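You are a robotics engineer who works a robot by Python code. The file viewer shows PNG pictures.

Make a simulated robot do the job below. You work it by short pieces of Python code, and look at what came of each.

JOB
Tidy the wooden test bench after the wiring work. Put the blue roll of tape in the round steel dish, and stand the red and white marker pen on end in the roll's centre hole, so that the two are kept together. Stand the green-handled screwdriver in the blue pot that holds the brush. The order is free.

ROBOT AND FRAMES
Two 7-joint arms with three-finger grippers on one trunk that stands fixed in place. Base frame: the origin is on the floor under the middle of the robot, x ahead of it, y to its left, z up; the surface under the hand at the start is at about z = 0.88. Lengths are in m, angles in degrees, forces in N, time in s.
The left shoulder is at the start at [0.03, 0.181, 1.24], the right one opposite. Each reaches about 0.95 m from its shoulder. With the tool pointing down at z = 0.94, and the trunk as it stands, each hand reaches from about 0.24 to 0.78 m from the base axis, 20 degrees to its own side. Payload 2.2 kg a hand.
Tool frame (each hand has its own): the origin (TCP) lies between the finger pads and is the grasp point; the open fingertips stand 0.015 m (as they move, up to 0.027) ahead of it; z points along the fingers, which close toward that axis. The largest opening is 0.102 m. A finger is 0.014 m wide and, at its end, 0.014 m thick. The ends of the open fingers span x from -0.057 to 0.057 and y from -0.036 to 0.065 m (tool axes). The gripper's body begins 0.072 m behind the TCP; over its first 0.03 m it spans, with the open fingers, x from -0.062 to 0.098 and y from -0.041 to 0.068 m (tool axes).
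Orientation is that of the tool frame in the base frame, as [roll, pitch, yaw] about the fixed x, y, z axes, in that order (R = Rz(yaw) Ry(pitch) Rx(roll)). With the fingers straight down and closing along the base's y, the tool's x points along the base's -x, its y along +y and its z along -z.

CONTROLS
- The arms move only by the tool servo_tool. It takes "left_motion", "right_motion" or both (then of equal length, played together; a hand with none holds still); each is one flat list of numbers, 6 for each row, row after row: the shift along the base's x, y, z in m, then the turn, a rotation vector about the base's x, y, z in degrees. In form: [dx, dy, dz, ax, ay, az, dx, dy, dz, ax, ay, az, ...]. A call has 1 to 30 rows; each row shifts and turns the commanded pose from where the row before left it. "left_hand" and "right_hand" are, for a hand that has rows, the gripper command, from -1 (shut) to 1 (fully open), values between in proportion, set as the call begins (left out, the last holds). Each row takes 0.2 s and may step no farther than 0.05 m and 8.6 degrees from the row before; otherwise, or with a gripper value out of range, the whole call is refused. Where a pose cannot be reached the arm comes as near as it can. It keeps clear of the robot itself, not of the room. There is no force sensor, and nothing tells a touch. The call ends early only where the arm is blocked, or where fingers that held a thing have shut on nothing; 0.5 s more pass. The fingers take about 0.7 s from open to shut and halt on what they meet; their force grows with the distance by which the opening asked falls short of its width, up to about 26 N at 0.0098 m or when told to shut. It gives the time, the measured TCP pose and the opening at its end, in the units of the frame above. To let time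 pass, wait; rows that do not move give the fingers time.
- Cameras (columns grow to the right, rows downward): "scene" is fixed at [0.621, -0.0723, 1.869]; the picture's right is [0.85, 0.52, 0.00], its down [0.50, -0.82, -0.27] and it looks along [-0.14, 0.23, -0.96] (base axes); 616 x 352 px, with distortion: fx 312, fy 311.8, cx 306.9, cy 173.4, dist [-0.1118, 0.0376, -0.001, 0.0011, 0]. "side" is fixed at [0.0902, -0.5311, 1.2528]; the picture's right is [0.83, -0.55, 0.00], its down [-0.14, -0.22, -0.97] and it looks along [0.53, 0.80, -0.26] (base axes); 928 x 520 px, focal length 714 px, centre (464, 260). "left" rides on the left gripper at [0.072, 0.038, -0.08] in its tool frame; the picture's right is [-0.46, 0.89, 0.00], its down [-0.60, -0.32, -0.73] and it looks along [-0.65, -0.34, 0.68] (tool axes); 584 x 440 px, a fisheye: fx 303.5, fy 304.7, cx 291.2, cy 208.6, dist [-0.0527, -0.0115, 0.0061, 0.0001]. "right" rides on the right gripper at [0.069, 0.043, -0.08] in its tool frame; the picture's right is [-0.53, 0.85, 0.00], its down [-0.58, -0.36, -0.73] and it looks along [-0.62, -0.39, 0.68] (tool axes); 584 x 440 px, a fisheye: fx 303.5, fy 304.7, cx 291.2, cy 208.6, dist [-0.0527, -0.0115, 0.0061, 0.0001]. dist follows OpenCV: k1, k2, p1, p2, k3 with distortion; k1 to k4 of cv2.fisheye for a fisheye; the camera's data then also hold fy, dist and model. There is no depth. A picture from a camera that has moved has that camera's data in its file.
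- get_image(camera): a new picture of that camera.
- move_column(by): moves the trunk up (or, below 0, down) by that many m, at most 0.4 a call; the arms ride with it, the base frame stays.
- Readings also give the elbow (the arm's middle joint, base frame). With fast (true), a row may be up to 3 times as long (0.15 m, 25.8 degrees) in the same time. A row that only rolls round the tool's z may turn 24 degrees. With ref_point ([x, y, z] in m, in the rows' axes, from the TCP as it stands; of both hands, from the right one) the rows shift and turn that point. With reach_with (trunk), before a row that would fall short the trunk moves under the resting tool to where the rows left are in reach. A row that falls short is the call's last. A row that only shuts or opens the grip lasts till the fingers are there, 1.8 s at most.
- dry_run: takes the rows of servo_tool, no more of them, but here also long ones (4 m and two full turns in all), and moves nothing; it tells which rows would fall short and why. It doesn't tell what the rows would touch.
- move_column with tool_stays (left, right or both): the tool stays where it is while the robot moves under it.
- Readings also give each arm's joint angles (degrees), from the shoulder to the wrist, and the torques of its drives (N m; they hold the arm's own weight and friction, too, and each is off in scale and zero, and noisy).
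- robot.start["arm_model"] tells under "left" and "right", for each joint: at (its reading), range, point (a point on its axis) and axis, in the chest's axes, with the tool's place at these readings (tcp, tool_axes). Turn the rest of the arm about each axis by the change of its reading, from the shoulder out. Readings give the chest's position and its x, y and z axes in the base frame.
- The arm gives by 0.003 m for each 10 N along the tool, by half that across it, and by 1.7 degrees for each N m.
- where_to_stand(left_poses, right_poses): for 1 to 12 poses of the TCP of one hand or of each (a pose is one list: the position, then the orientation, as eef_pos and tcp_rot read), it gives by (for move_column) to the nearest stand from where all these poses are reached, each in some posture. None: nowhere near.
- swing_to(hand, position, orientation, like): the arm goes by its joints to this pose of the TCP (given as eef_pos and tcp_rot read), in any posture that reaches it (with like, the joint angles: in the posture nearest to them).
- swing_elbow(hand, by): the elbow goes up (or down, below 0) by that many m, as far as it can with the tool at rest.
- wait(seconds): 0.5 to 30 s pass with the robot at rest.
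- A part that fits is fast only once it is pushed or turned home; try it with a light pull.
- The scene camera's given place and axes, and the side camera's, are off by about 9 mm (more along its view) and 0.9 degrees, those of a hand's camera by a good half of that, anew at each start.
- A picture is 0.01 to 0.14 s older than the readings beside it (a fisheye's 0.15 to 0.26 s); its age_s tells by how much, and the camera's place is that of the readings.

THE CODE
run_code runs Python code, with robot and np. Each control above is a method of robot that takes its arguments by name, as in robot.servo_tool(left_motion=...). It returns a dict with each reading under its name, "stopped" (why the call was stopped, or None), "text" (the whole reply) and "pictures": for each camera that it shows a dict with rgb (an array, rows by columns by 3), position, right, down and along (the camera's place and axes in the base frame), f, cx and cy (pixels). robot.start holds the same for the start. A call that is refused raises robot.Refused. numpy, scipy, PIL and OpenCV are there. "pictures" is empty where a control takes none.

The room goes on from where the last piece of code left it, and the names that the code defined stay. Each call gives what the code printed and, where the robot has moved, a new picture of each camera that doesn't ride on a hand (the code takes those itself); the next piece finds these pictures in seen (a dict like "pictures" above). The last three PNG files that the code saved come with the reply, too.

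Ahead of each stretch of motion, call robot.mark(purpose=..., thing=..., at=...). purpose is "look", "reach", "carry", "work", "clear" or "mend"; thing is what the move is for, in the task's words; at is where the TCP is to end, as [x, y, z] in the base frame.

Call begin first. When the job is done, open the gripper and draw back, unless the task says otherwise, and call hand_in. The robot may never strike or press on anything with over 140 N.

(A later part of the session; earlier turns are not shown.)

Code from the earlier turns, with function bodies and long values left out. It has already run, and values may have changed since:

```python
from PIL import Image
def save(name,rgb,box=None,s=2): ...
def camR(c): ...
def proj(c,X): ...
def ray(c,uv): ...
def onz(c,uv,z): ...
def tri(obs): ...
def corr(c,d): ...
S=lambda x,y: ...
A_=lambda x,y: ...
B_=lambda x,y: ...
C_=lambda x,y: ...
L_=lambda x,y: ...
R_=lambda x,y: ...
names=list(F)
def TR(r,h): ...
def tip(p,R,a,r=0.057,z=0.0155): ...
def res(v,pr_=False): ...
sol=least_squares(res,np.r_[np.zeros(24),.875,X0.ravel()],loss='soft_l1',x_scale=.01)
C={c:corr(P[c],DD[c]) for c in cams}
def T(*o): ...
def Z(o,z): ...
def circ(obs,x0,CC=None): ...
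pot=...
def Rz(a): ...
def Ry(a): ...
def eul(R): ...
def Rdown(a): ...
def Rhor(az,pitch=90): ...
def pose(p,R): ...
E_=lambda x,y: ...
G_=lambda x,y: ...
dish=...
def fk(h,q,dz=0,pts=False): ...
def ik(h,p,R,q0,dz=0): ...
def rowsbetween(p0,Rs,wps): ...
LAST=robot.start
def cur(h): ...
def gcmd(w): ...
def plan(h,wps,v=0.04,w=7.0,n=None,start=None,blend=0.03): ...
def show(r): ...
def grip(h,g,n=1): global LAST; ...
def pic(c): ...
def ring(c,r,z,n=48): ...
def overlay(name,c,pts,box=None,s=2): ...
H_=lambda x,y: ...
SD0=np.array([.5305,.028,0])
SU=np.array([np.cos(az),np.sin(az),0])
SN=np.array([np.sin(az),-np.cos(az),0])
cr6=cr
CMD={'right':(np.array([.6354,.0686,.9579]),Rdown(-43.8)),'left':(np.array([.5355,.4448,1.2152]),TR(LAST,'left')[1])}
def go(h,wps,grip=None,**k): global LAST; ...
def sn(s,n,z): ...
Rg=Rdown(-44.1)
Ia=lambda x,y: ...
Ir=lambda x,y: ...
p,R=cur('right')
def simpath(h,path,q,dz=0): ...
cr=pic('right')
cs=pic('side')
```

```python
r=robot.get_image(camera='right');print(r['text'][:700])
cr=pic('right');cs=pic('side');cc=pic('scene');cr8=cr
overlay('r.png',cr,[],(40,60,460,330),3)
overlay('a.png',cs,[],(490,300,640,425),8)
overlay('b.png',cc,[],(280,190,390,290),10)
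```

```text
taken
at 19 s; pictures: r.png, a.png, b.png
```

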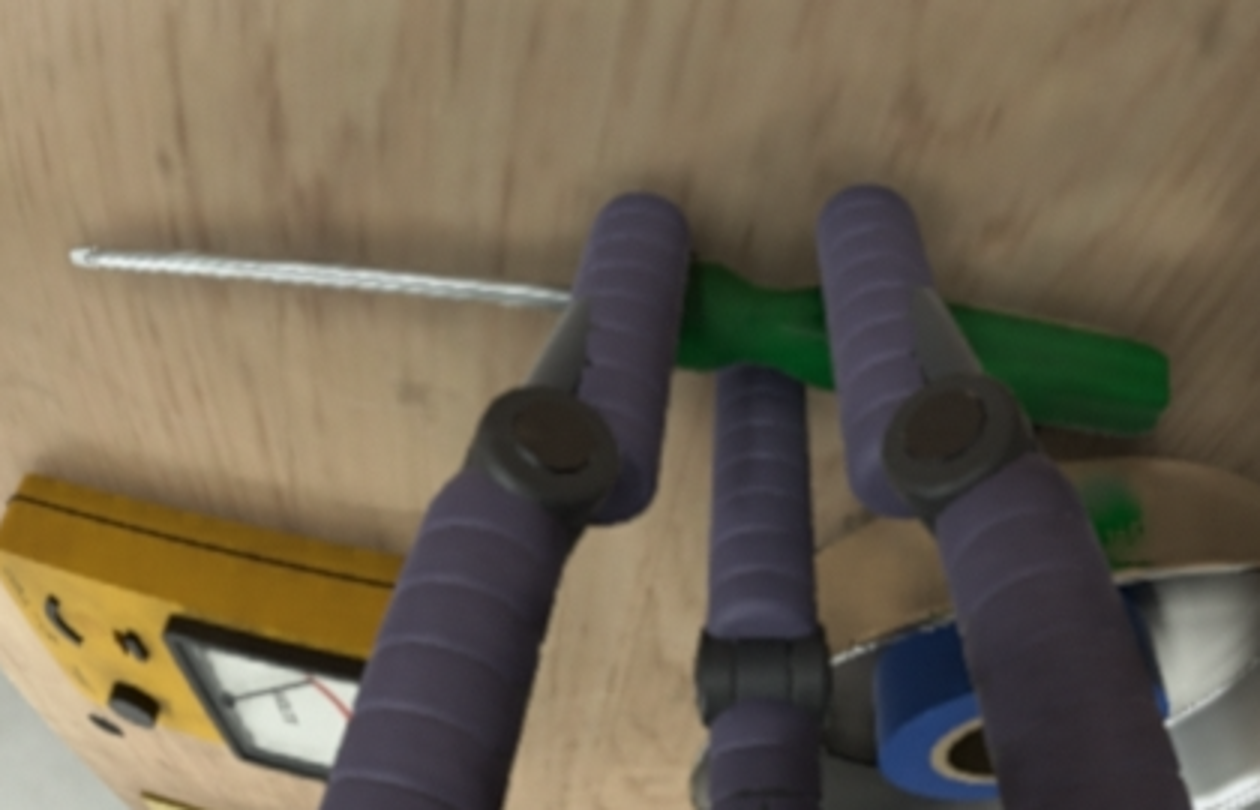

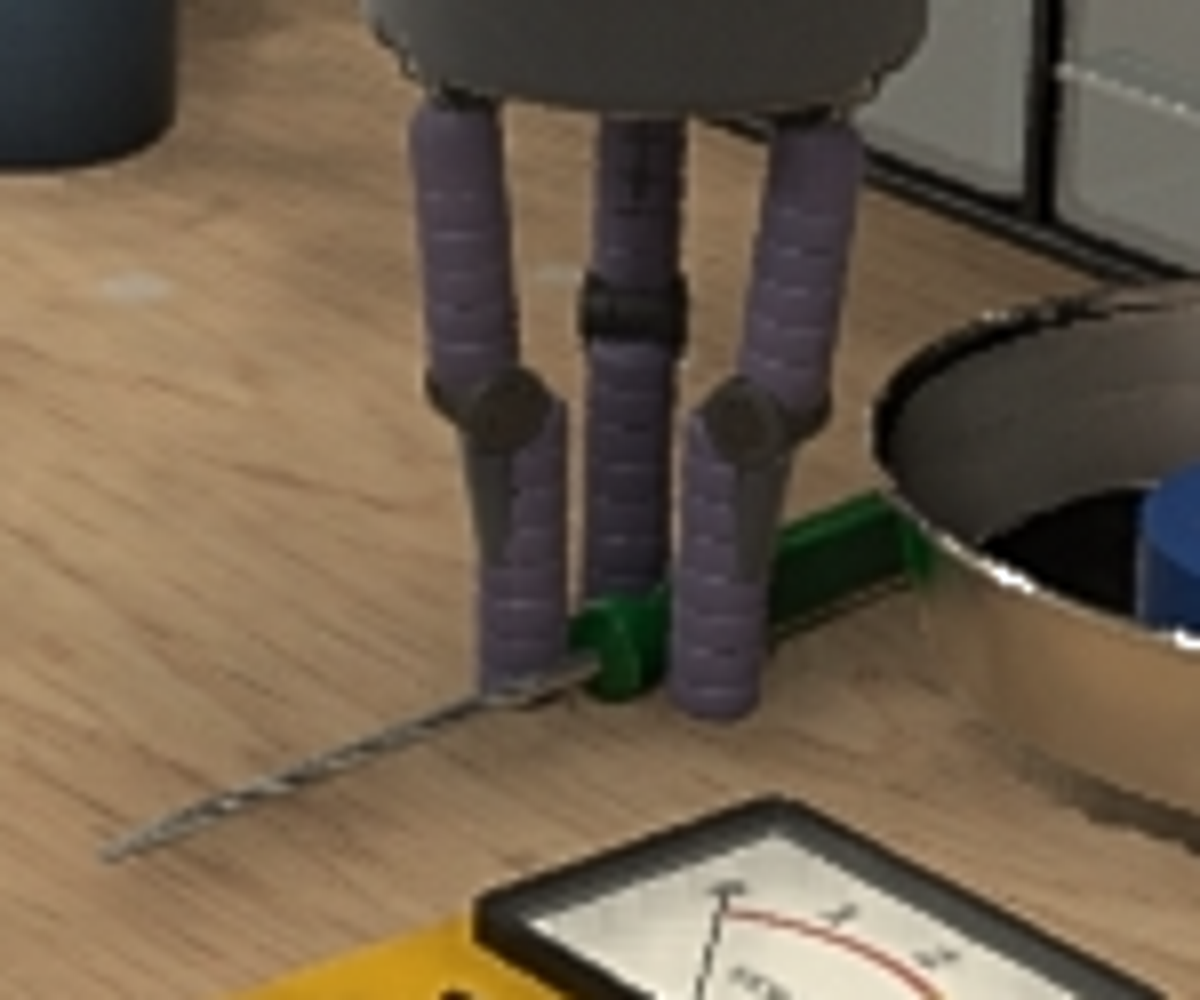

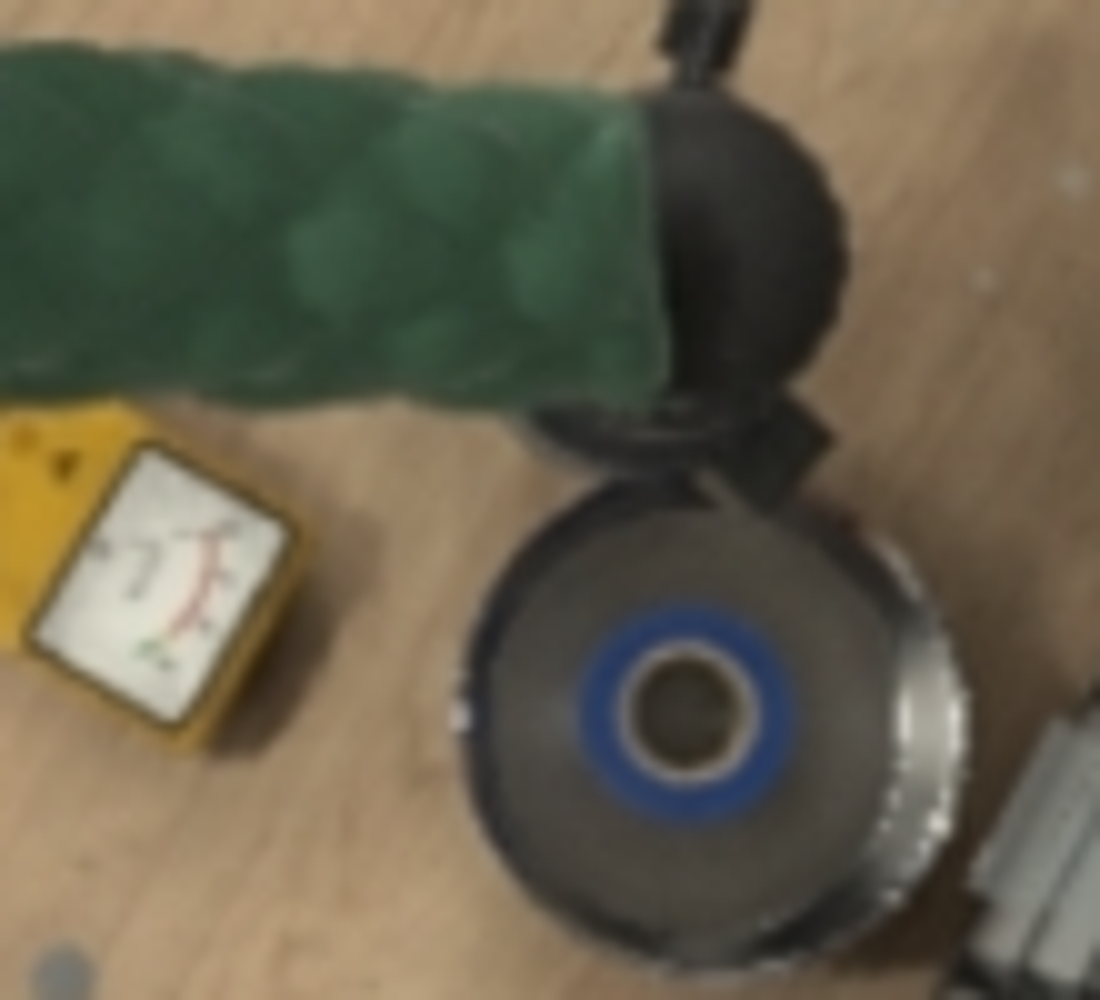

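```python
Ia=lambda x,y:(490+x/8,300+y/8); Ir=lambda x,y:(40+x/3,60+y/3)
tp=tri([(cs,Ia(98,859)),(cr,Ir(69,257))]);en=onz(cr,Ir(1168,392),.887)
print(tp,onz(cs,Ia(98,859),.885),onz(cr,Ir(69,257),.885),en,onz(cs,Ia(598,665),.886))
p,R=cur('right')
TIP=R.T@(tp-p);END=R.T@(en-p);AX=(END-TIP)/np.linalg.norm(END-TIP);print(TIP,END,AX,np.linalg.norm(END-TIP))
def frame(a,z):
    a=a/np.linalg.norm(a);z=z-a*(z@a);z/=np.linalg.norm(z);return np.c_[a,np.cross(z,a),z]
def objpose(tipw,axw,azd,TIP,AX):
    axw=np.array(axw,float);axw/=np.linalg.norm(axw)
    hz=np.array([np.cos(np.radians(azd)),np.sin(np.radians(azd)),0]);hz[2]=-(hz@axw)/axw[2]
    R=frame(axw,hz)@frame(AX,np.array([0,0,1.])).T
    return np.array(tipw)-R@TIP,R
def lean(a,azd=0): a=np.radians(a);b=np.radians(azd);return np.array([np.sin(a)*np.cos(b),np.sin(a)*np.sin(b),np.cos(a)])
pre=objpose([.721,.311,.978],lean(13),55,TIP,AX);fin=objpose([.701,.312,.885],lean(22),55,TIP,AX)
print(pre,fin)
p0=CMD['right'][0]
W=[(p0+[-.003,.016,.008],Rdown(-42)),(p0+[-.008,.04,.055],Rdown(-30)),([.645,.16,1.03],Rhor(58,22)),([.68,.23,1.085],Rhor(62,52)),pre]
rows,path=plan('right',W+[fin],start=CMD['right'],v=.035,w=6)
print(len(path),robot.dry_run(right_motion=rows)['text'])
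rows,path=plan('right',W,start=CMD['right'],v=.035,w=6)
simpath('right',path+[fin],LAST['right_joint angles'])
for p,R in path:
    e=p+R@END;print('tip',(p+R@TIP).round(3),'end',e.round(3),'d dish',np.hypot(*(e[:2]-dish[:2])).round(3),'cam',(p+R@[.08,.05,-.085]).round(3))
```

```text
[0.53328081 0.06195125 0.88537121] [0.53502856 0.06049616 0.885     ] [0.53089467 0.0628522  0.885     ] [0.70867764 0.07571148 0.887     ] [0.63369883 0.06686457 0.886     ]
[ 0.07248257 -0.08361022  0.02244828] [-0.04413136  0.04812624  0.02079309] [-0.66279267  0.74874386 -0.00940752] 0.17594329186152857
(array([0.73285865, 0.29428511, 1.08903289]), array([[-0.74511131, -0.35202181,  0.56647134],
       [ 0.43189985,  0.39252304,  0.8120272 ],
       [-0.50820434,  0.84970954, -0.14043519]])) (array([0.72971822, 0.29560791, 0.99295777]), array([[-0.80578847, -0.2059995 ,  0.55521991],
       [ 0.44627562,  0.40507194,  0.79796917],
       [-0.38928525,  0.89077547, -0.23446974]]))
24 every row is in reach
[0.642 0.085 0.913] [-20.  76.   6.  52. -23.  55.  77.] 0.0 wrist [0.64 0.08 1.15]
[0.639 0.099 0.93 ] [-21.  75.   5.  52. -22.  57.  73.] 0.0 wrist [0.64 0.1  1.16]
[0.637 0.109 0.955] [-23.  74.   4.  53. -22.  59.  68.] 0.0 wrist [0.63 0.11 1.19]
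[0.637 0.118 0.972] [-24.  72.   5.  55. -21.  57.  64.] 0.0 wrist [0.63 0.11 1.2 ]
[0.637 0.126 0.985] [-24.  68.   6.  58. -20.  52.  59.] 0.0 wrist [0.62 0.11 1.22]
[0.638 0.133 0.996] [-24.  66.   7.  61. -19.  48.  54.] 0.0 wrist [0.61 0.1  1.23]
[0.64  0.14  1.006] [-24.  63.   7.  63. -17.  44.  49.] 0.0 wrist [0.61 0.1  1.23]
[0.642 0.147 1.015] [-24.  62.   8.  65. -15.  40.  42.] 0.0 wrist [0.6  0.09 1.24]
[0.644 0.156 1.025] [-24.  60.   8.  67. -12.  37.  35.] 0.0 wrist [0.6  0.09 1.24]
[0.647 0.166 1.036] [-24.  58.   9.  68.  -7.  32.  28.] 0.0 wrist [0.59 0.08 1.25]
[0.652 0.178 1.05 ] [-24.  57.   9.  70.   1.  27.  21.] 0.0 wrist [0.59 0.08 1.25]
[0.658 0.192 1.063] [-23.  56.  11.  70.  11.  23.  11.] 0.0 wrist [0.59 0.07 1.25]
[0.666 0.207 1.075] [-23.  55.  13.  68.  25.  21.  -3.] 0.0 wrist [0.59 0.07 1.25]
[0.675 0.222 1.083] [-23.  53.  19.  63.  41.  20. -19.] 0.0 wrist [0.59 0.07 1.24]
[0.683 0.235 1.086] [-22.  51.  29.  55.  57.  20. -34.] 0.0 wrist [0.59 0.07 1.22]
[0.692 0.247 1.087] [-22.  49.  39.  46.  71.  20. -47.] 0.0 wrist [0.59 0.08 1.21]
[0.701 0.26  1.088] [-22.  49.  48.  35.  83.  22. -57.] 0.0 wrist [0.59 0.08 1.19]
[0.712 0.272 1.088] [-22.  52.  53.  25.  92.  24. -64.] 0.0 wrist [0.59 0.09 1.17]
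[0.722 0.283 1.089] [-22.  56.  56.  16. 100.  26. -70.] 0.0 wrist [0.6  0.1  1.15]
[0.729 0.291 1.089] [-22.  60.  56.  10. 104.  27. -73.] 0.0 wrist [0.6  0.1  1.13]
[0.733 0.294 1.089] [-22.  63.  55.   8. 106.  28. -75.] 0.0 wrist [0.6  0.11 1.13]
[0.73  0.296 0.993] [-20.  75.  46.  10. 105.  27. -70.] 0.0 wrist [0.6  0.11 1.05]
tip [0.532 0.072 0.891] end [0.707 0.09  0.892] d dish 0.093 cam [0.617 0.176 0.998]
tip [0.531 0.078 0.908] end [0.704 0.109 0.91 ] d dish 0.113 cam [0.607 0.187 1.015]
tip [0.531 0.077 0.933] end [0.7   0.126 0.935] d dish 0.13 cam [0.596 0.194 1.04 ]
tip [0.535 0.078 0.946] end [0.699 0.141 0.953] d dish 0.145 cam [0.586 0.197 1.058]
tip [0.54  0.079 0.952] end [0.698 0.155 0.97 ] d dish 0.158 cam [0.577 0.196 1.071]
tip [0.547 0.08  0.956] end [0.697 0.167 0.986] d dish 0.171 cam [0.569 0.195 1.082]
tip [0.555 0.082 0.96 ] end [0.696 0.179 1.   ] d dish 0.183 cam [0.562 0.192 1.091]
tip [0.564 0.085 0.963] end [0.695 0.191 1.014] d dish 0.194 cam [0.556 0.189 1.099]
tip [0.574 0.09  0.966] end [0.693 0.203 1.028] d dish 0.207 cam [0.551 0.186 1.107]
tip [0.582 0.101 0.97 ] end [0.694 0.215 1.045] d dish 0.219 cam [0.549 0.187 1.115]
tip [0.592 0.119 0.974] end [0.697 0.227 1.064] d dish 0.23 cam [0.55  0.191 1.124]
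tip [0.603 0.139 0.98 ] end [0.703 0.24  1.084] d dish 0.243 cam [0.553 0.198 1.134]
tip [0.616 0.161 0.985] end [0.709 0.253 1.102] d dish 0.255 cam [0.557 0.205 1.14 ]
tip [0.63  0.183 0.987] end [0.715 0.266 1.117] d dish 0.267 cam [0.563 0.213 1.142]
tip [0.643 0.204 0.984] end [0.721 0.276 1.125] d dish 0.277 cam [0.568 0.221 1.138]
tip [0.657 0.227 0.981] end [0.729 0.284 1.132] d dish 0.285 cam [0.574 0.232 1.131]
tip [0.672 0.249 0.979] end [0.736 0.292 1.137] d dish 0.293 cam [0.581 0.244 1.125]
tip [0.688 0.271 0.978] end [0.744 0.299 1.142] d dish 0.301 cam [0.589 0.256 1.117]
tip [0.704 0.291 0.978] end [0.752 0.305 1.146] d dish 0.308 cam [0.598 0.267 1.11 ]
tip [0.715 0.304 0.978] end [0.758 0.309 1.148] d dish 0.312 cam [0.604 0.275 1.105]
tip [0.721 0.311 0.978] end [0.761 0.311 1.149] d dish 0.314 cam [0.607 0.279 1.103]
at 19 s; pictures: scene, side
```

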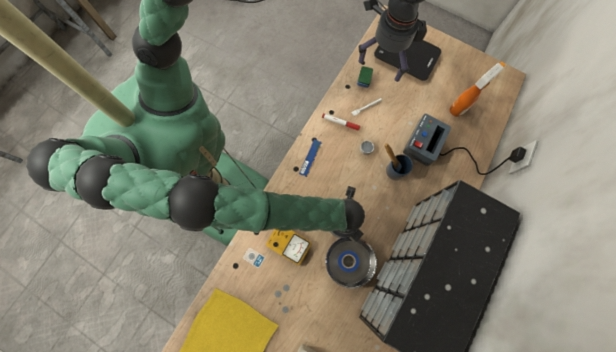

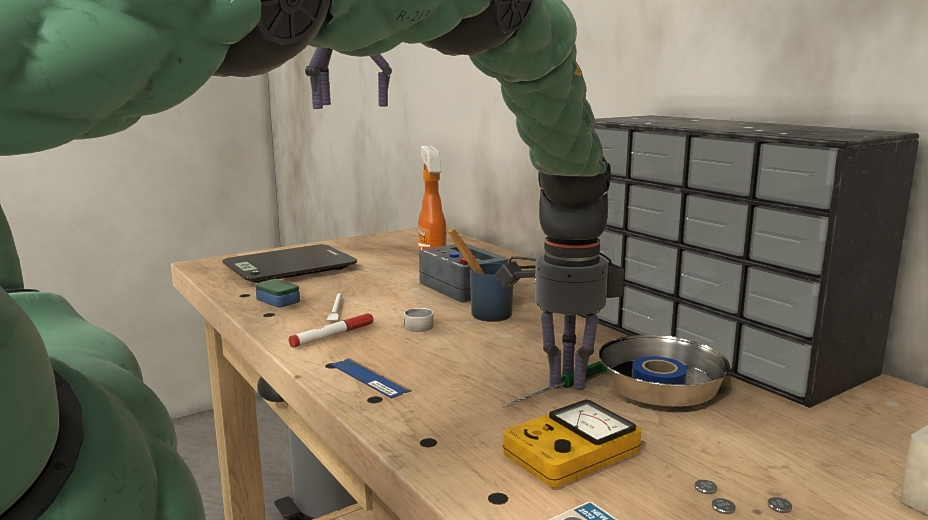

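```python
robot.mark(purpose='carry',thing='green-handled screwdriver',at=fin[0].tolist())
go('right',W,v=.035,w=6)
cr=pic('right');cs=pic('side');cc=pic('scene');cl=pic('left')
p,R=cur('right');pts=[p+R@TIP,p+R@END,ring(pot,.032,.9536,24)]
overlay('r.png',cr,pts)
overlay('a.png',cs,pts,(400,100,620,330),5)
overlay('l.png',cl,pts,(190,110,370,330),5)
```

```text
21 rows
t 23.3 stopped None chest [0.0053, 0.0032, 1.2385]
left [0.5355, 0.4449, 1.2154] [-179.9, -0.1, -179.9] 0.0999 [19.1, 21.6, 4.3, 77.0, -20.0, 71.3, -13.6]
right [0.733, 0.2944, 1.0892] [99.4, 30.4, 149.9] 0.0159 [-22.1, 62.3, 41.3, 30.1, 119.7, 31.2, -89.9]
err [0.0001 0.0001 0.0002]
at 23 s; pictures: scene, side, r.png, a.png, l.png
```

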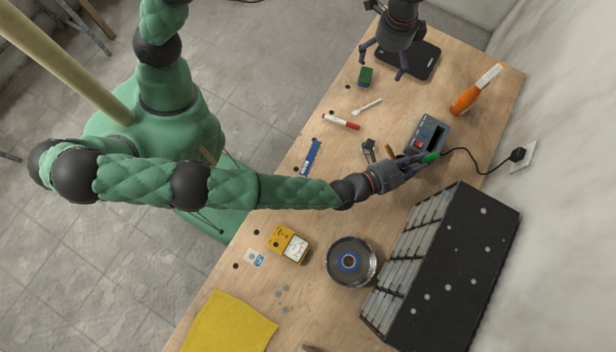

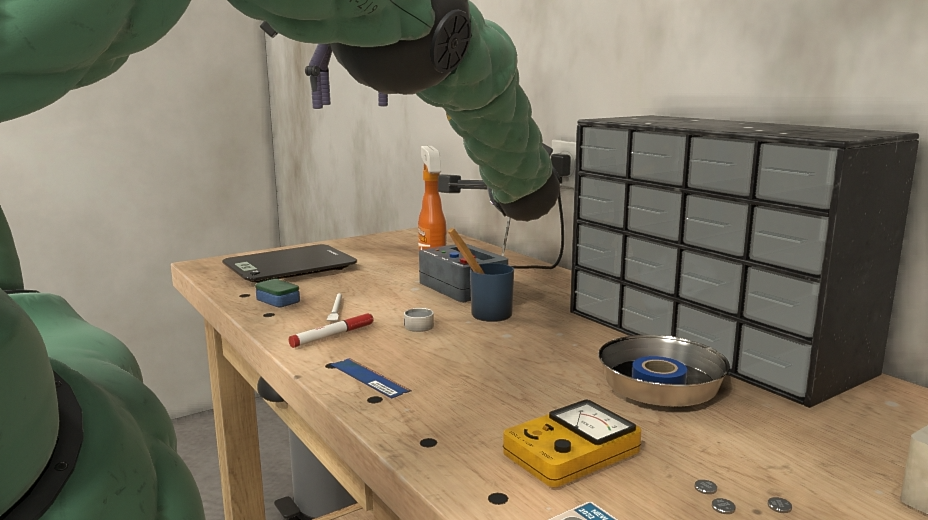

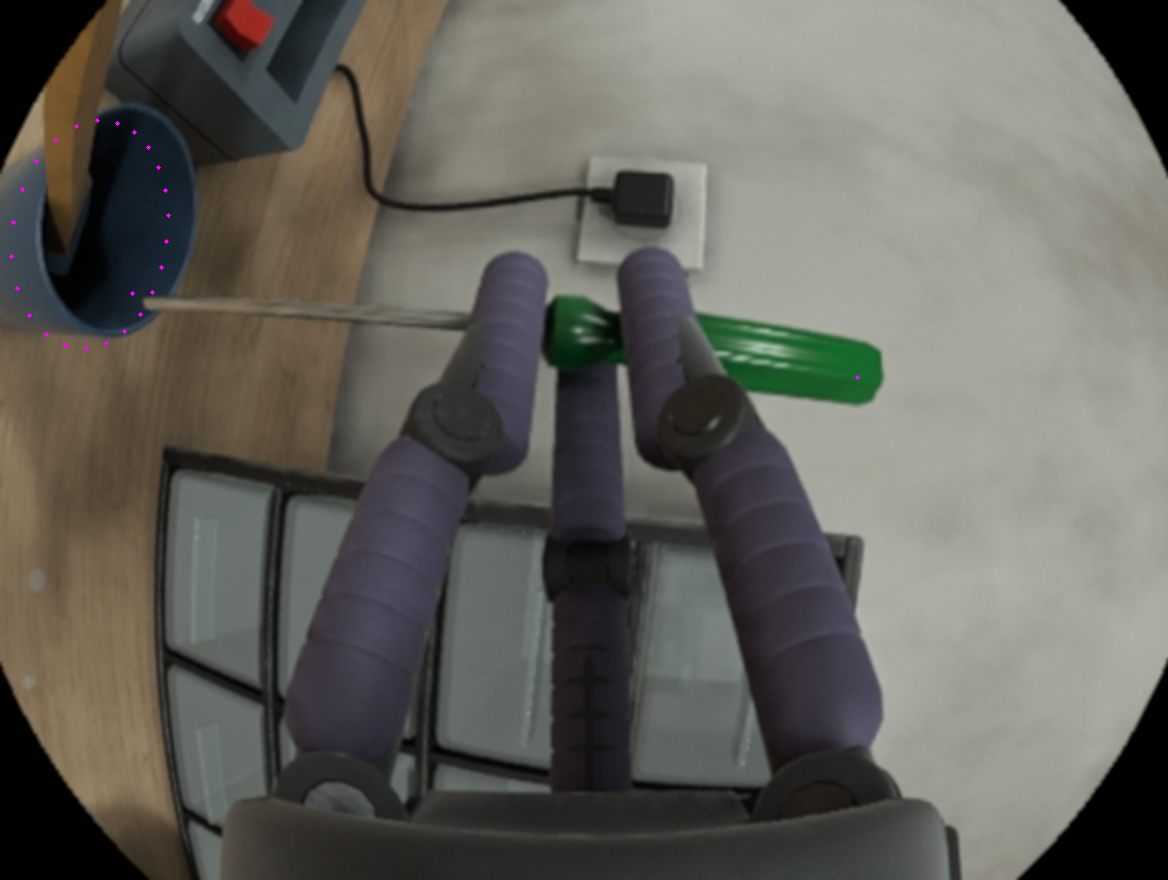

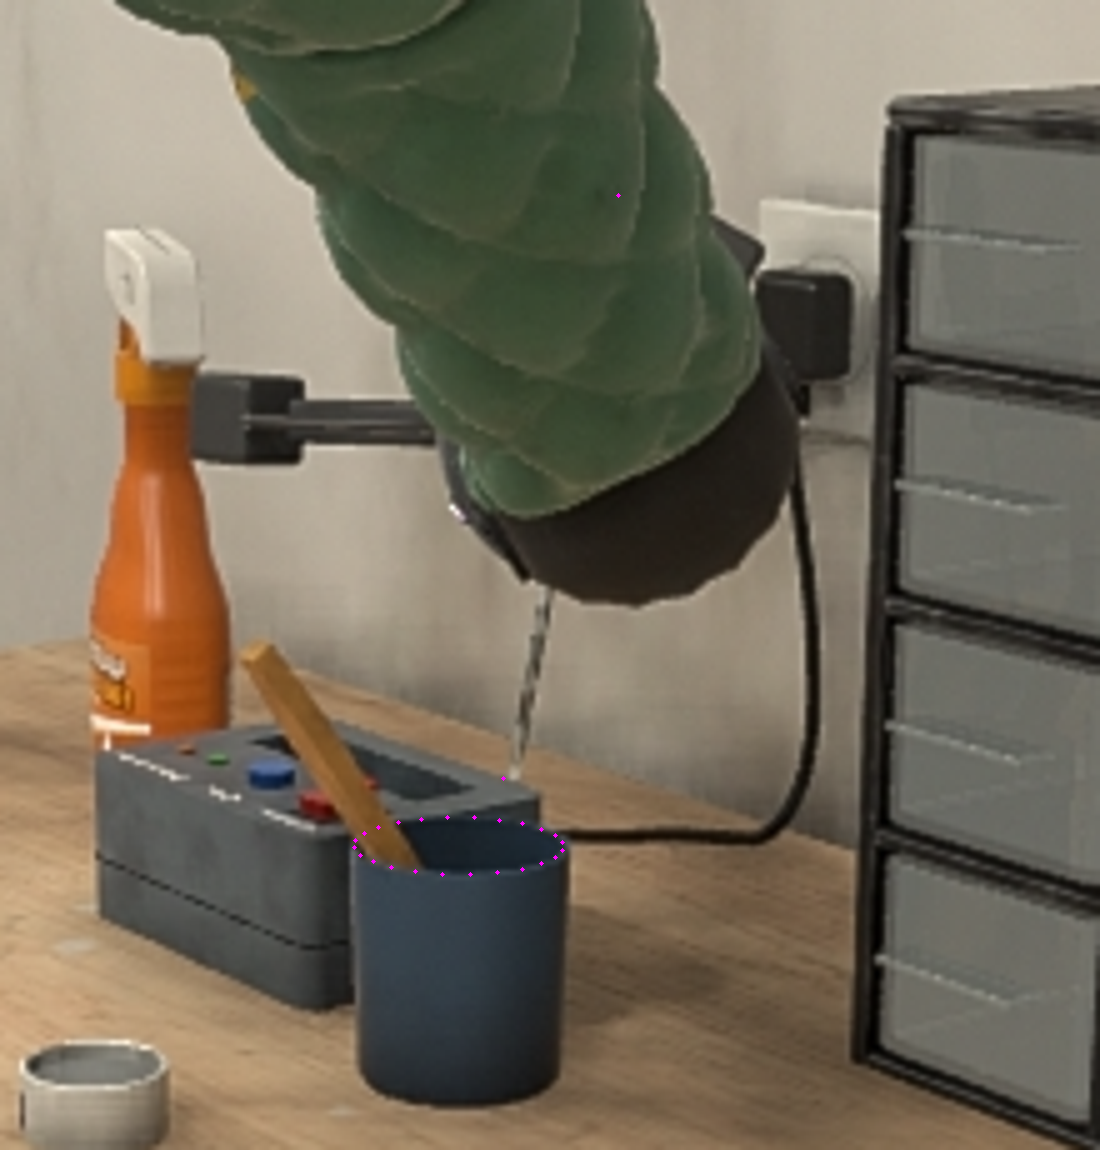

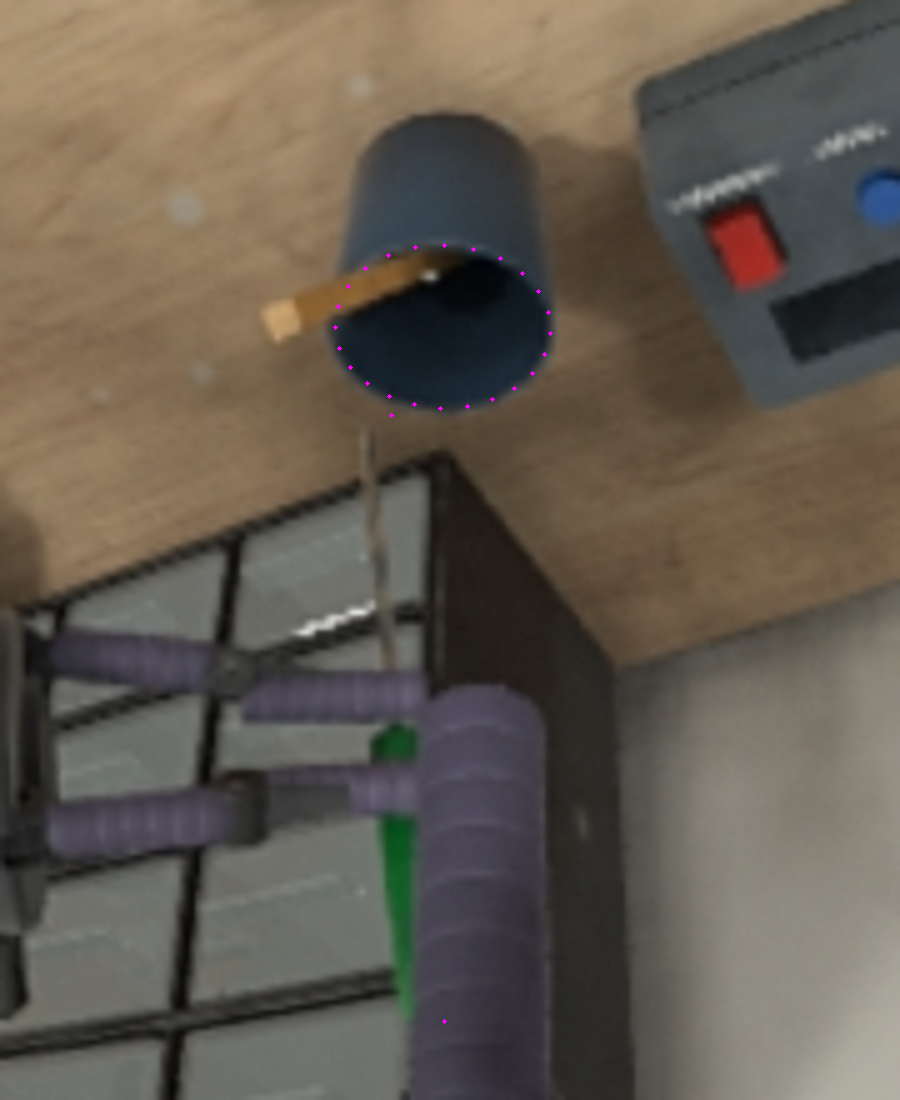

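```python
cr=pic('right');cs=pic('side');cc=pic('scene');cl=pic('left')
overlay('r.png',cr,pts)
overlay('a.png',cs,pts,(400,100,620,330),5)
overlay('l.png',cl,pts,(190,110,370,330),5)
```

```text
at 23 s; pictures: r.png, a.png, l.png
```

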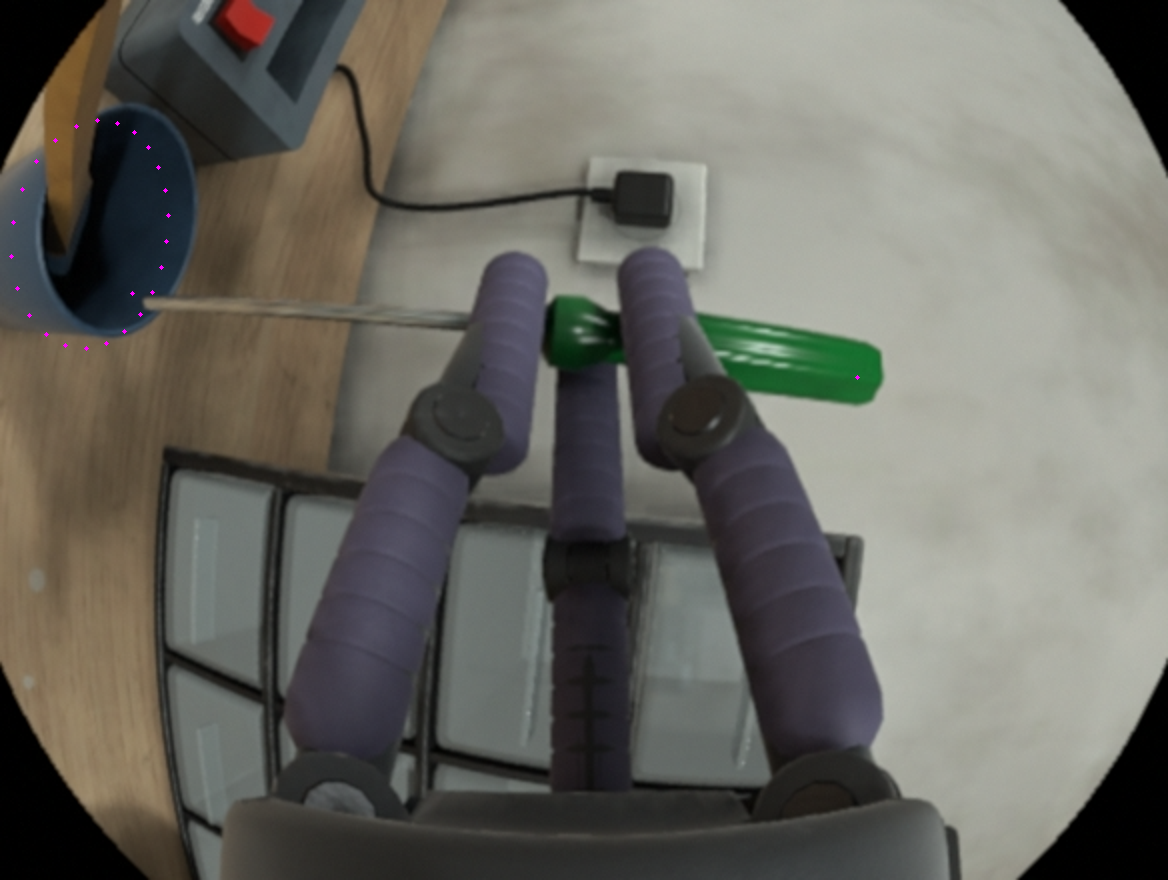

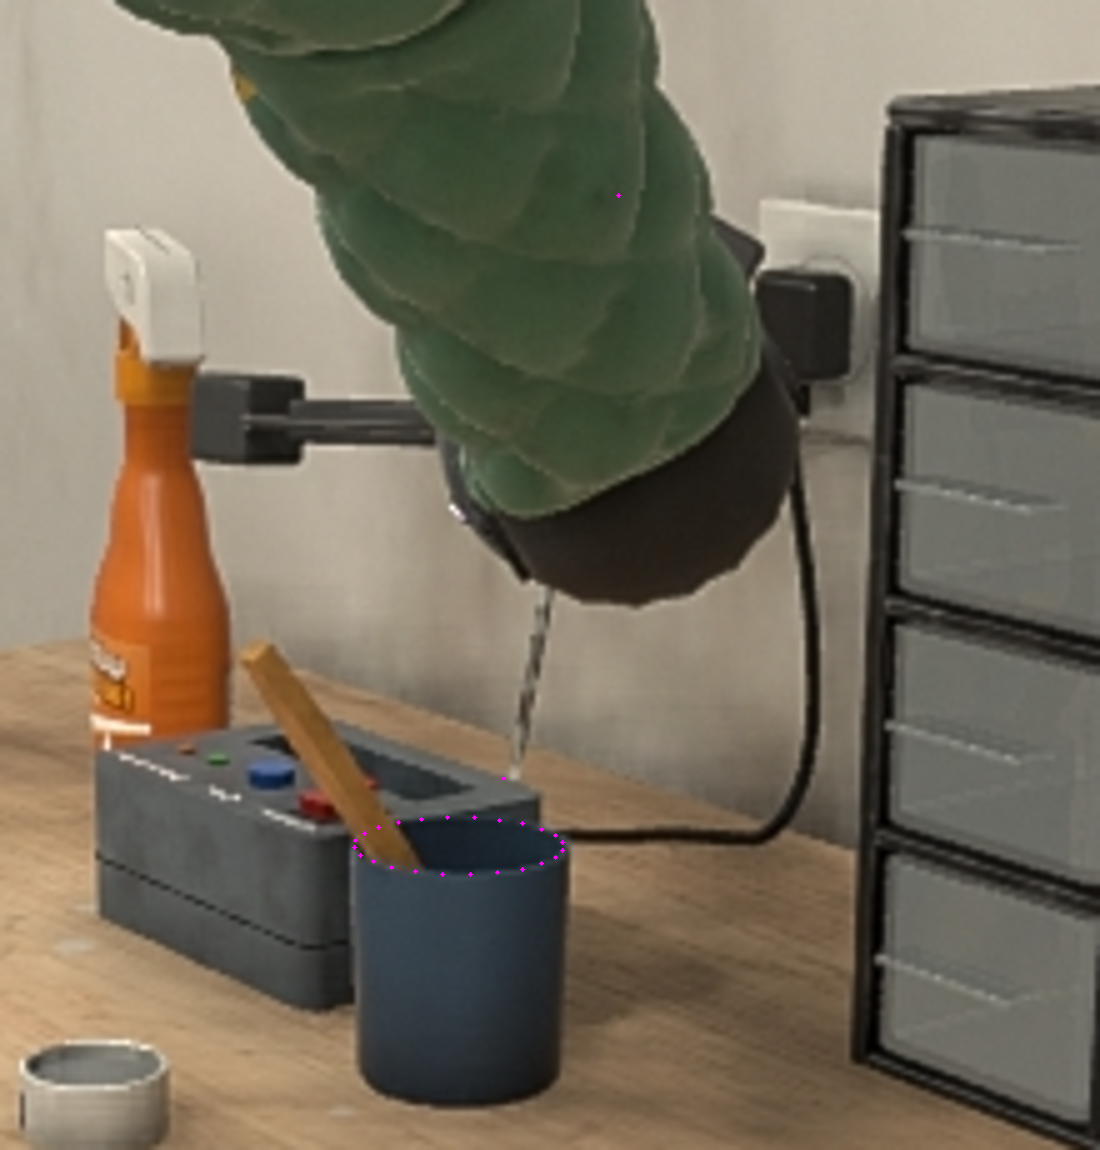

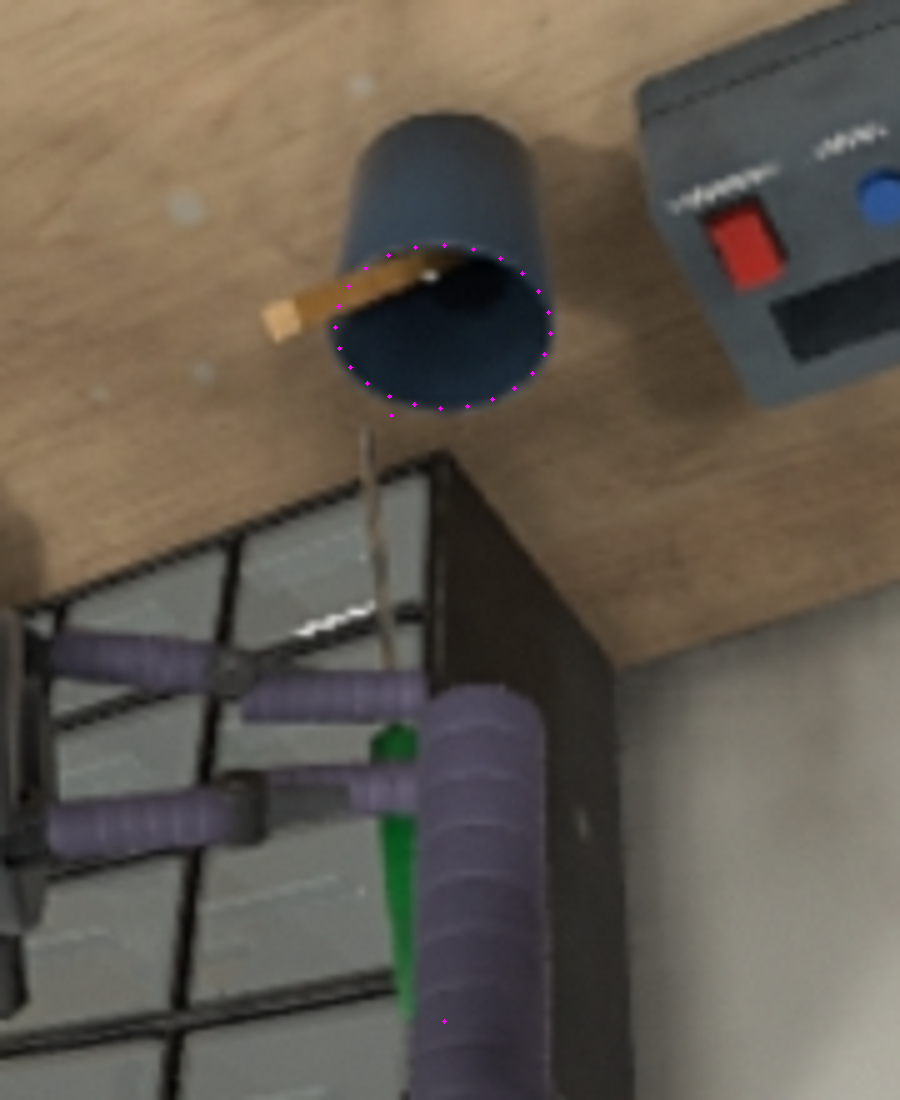

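```python
Ia=lambda x,y:(400+x/5,100+y/5); Il=lambda x,y:(190+x/5,110+y/5)
t2=tri([(cs,Ia(514,782)),(cl,Il(365,424))]);print(t2,(proj(cs,t2)-(400,100))*5,(proj(cl,t2)-(190,110))*5)
t3=tri([(cs,Ia(514,782)),(cl,Il(365,424)),(cr,(143/2,302/2))]);print(t3)
# direction from two planes
n1=np.cross(ray(cs,Ia(514,782)),ray(cs,Ia(547,590)));n2=np.cross(ray(cl,Il(365,424)),ray(cl,Il(389,665)))
d=np.cross(n1,n2);d/=np.linalg.norm(d);d*=np.sign(d[2]);print(d,R@AX)
# right camera pose from known points
XX=dict(zip(names,sol.x[25:].reshape(-1,3)))
kp=[(XX['s3'],(37,580)),(XX['s4'],(28,682)),(XX['cabBL'],(165,449)),(np.array([.8267,.2673,1.1754]),(861,537))]
for X,u in kp: print(2*proj(cr,X),u)
print(cr['position'],cr['along'],R@np.array([-.62,-.39,.68]),p+R@np.array([.069,.043,-.08]))
```

```text
[0.71894914 0.30333613 0.97921674] [[514.64776373 781.34434048]] [[364.94109909 423.05483307]]
[0.7202146  0.30616692 0.98044283]
[0.22193972 0.03068636 0.9745774 ] [ 0.22718593 -0.00107273  0.97385081]
[[ 22.70404867 598.15854889]] (37, 580)
[[ 20.00284052 698.34597588]] (28, 682)
[[149.03190735 461.49465386]] (165, 449)
[[853.18145005 551.24794038]] (861, 537)
[0.62748555 0.27808889 1.10179392] [ 0.98436691  0.13293643 -0.11554083] [ 0.98422033  0.13127746 -0.11391473] [0.62115914 0.27612185 1.10214342]
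at 23 s; pictures: none, as the robot has not moved
```

```python
off=np.array([.002,.007,-.001])
m1=objpose(np.array([.719,.312,.958])+off,lean(15),55,TIP,AX)
fin=objpose(np.array([.703,.3135,.886])+off,lean(22),55,TIP,AX)
print(robot.dry_run(right_motion=plan('right',[m1,fin],start=CMD['right'],v=.016)[0])['text'])
go('right',[m1,fin],v=.016)
cr=pic('right');cs=pic('side');cc=pic('scene');cl=pic('left')
p,R=cur('right');pts=[p+R@TIP-off,p+R@END-off]
overlay('r.png',cr,[])
overlay('a.png',cs,pts,(400,130,620,350),5)
overlay('l.png',cl,pts,(170,110,370,300),5)
```

```text
every row is in reach
9 rows
t 26.1 stopped None chest [0.0054, 0.0032, 1.2385]
left [0.5357, 0.4448, 1.2151] [-179.9, -0.1, -179.9] 0.0999 [19.1, 21.7, 4.3, 77.0, -20.0, 71.3, -13.6]
right [0.7332, 0.3041, 0.9923] [104.5, 23.1, 150.8] 0.0159 [-20.9, 77.0, 33.0, 26.1, 116.2, 28.4, -81.6]
err [-0.0005 -0.     -0.0007]
at 26 s; pictures: scene, side, r.png, a.png, l.png
```

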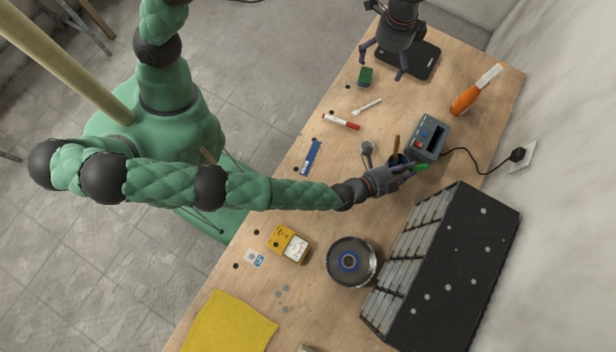

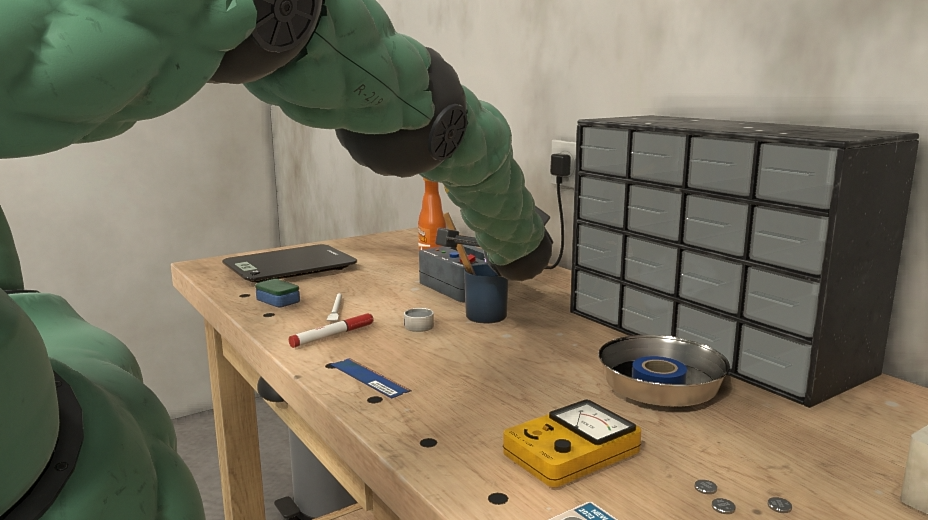

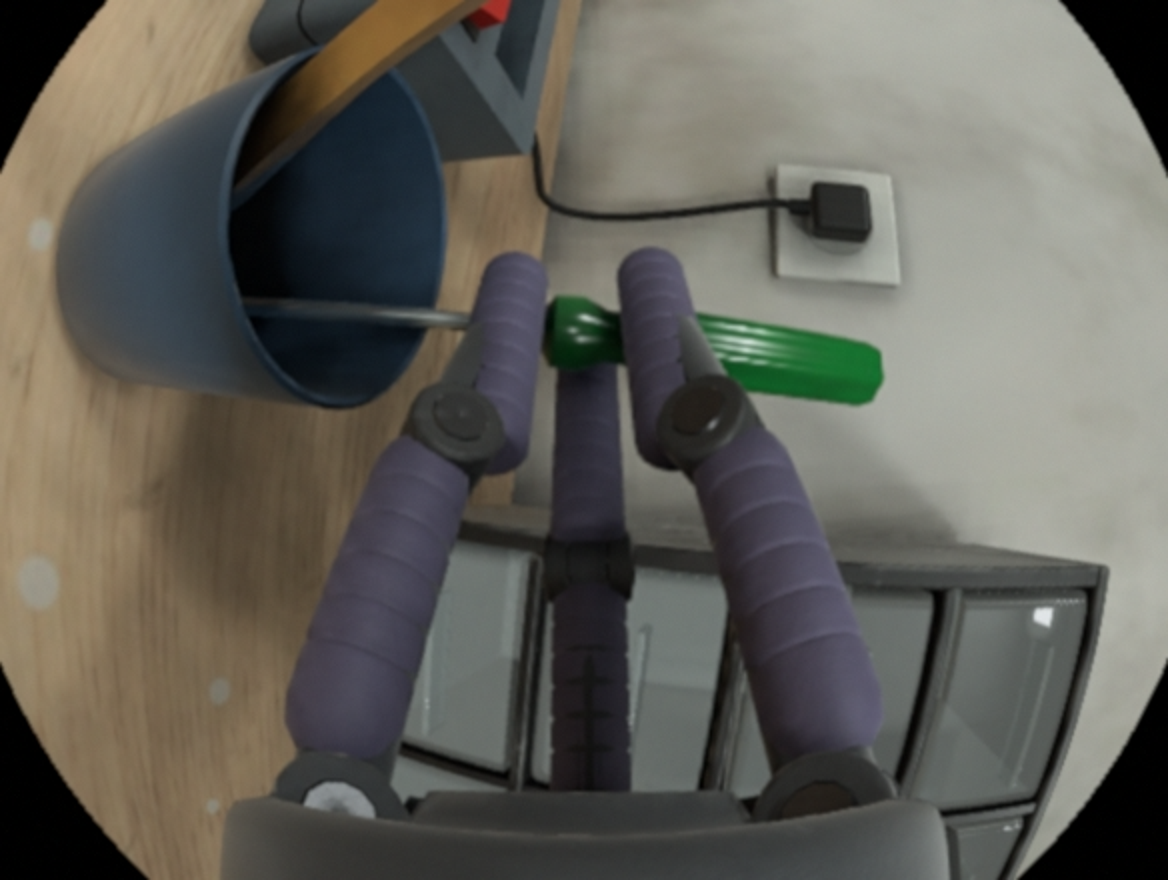

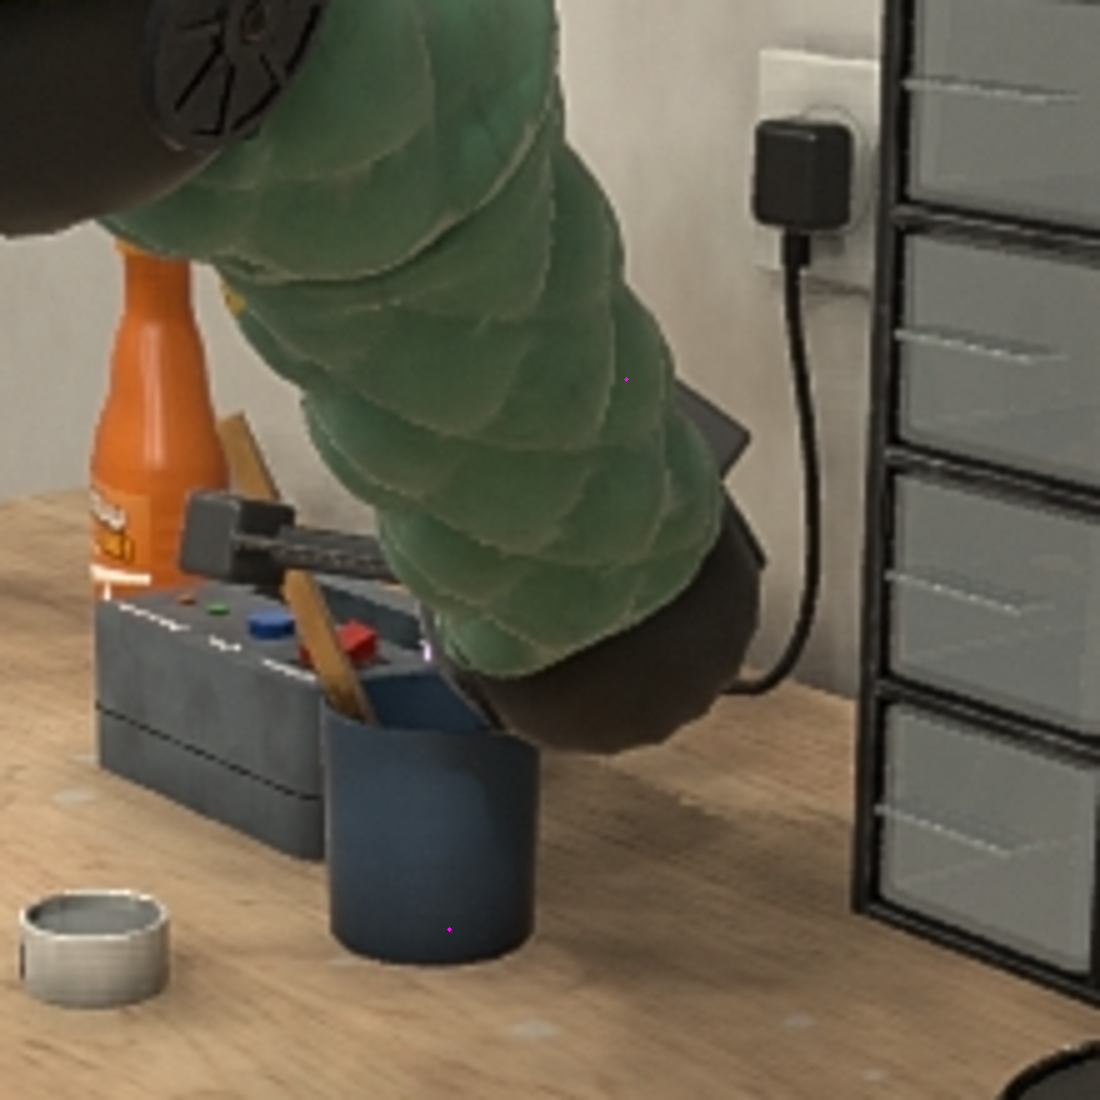

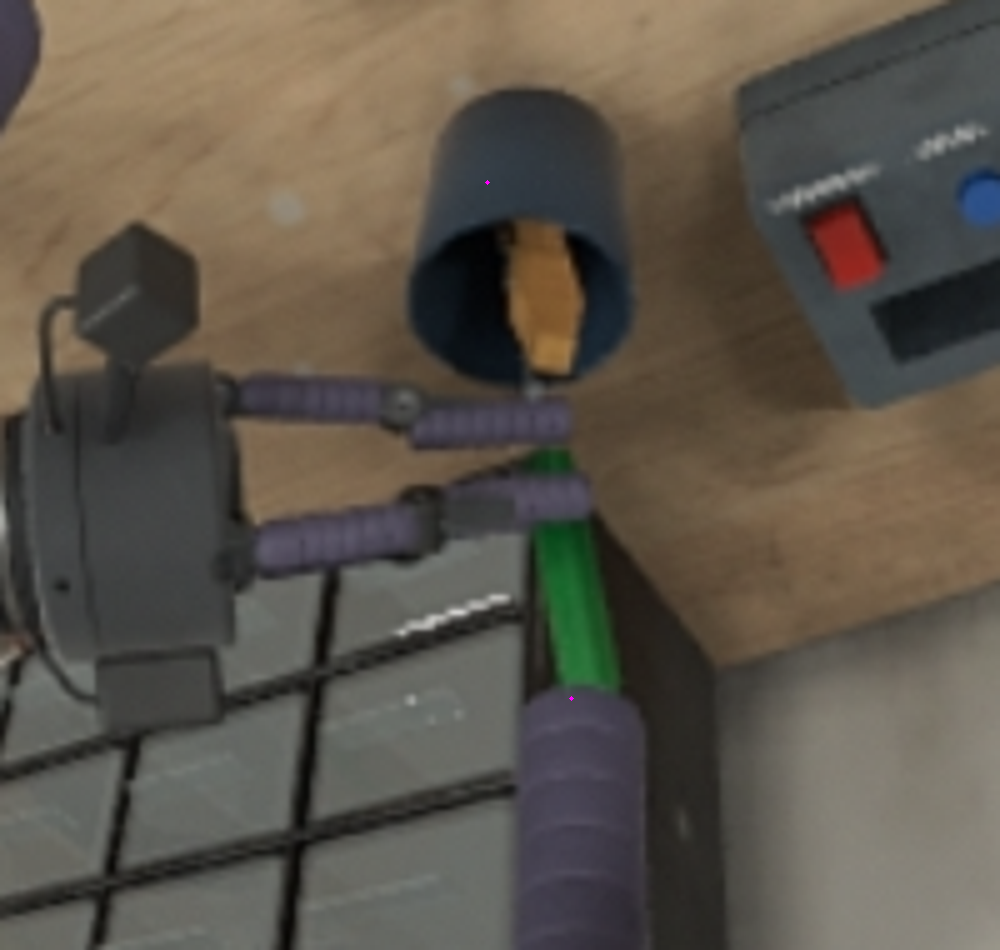

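```python
cr=pic('right');cs=pic('side');cc=pic('scene');cl=pic('left')
C2={'right':cr,'side':cs,'scene':cc,'left':cl}
def gam(c,g=.55): 
    d=dict(c);d['rgb']=(255*(c['rgb']/255.)**g).astype(np.uint8);return d
def crop(c,box,s,g=1):
    im=Image.fromarray(gam(c,g)['rgb']).crop(box);return np.array(im.resize((int(im.width*s),int(im.height*s)),Image.BICUBIC))
Image.fromarray(np.hstack([crop(C['scene'],(370,125,430,190),11,.55),crop(cc,(370,125,430,190),11,.55)])).save('a.png')
Image.fromarray(np.hstack([crop(C['left'],(235,120,310,200),9,.55),crop(cl,(235,120,310,200),9,.55)])).save('l.png')
Image.fromarray(crop(cr,(0,0,280,220),4,.55)).save('r.png')
```

```text
at 26 s; pictures: a.png, l.png, r.png
```

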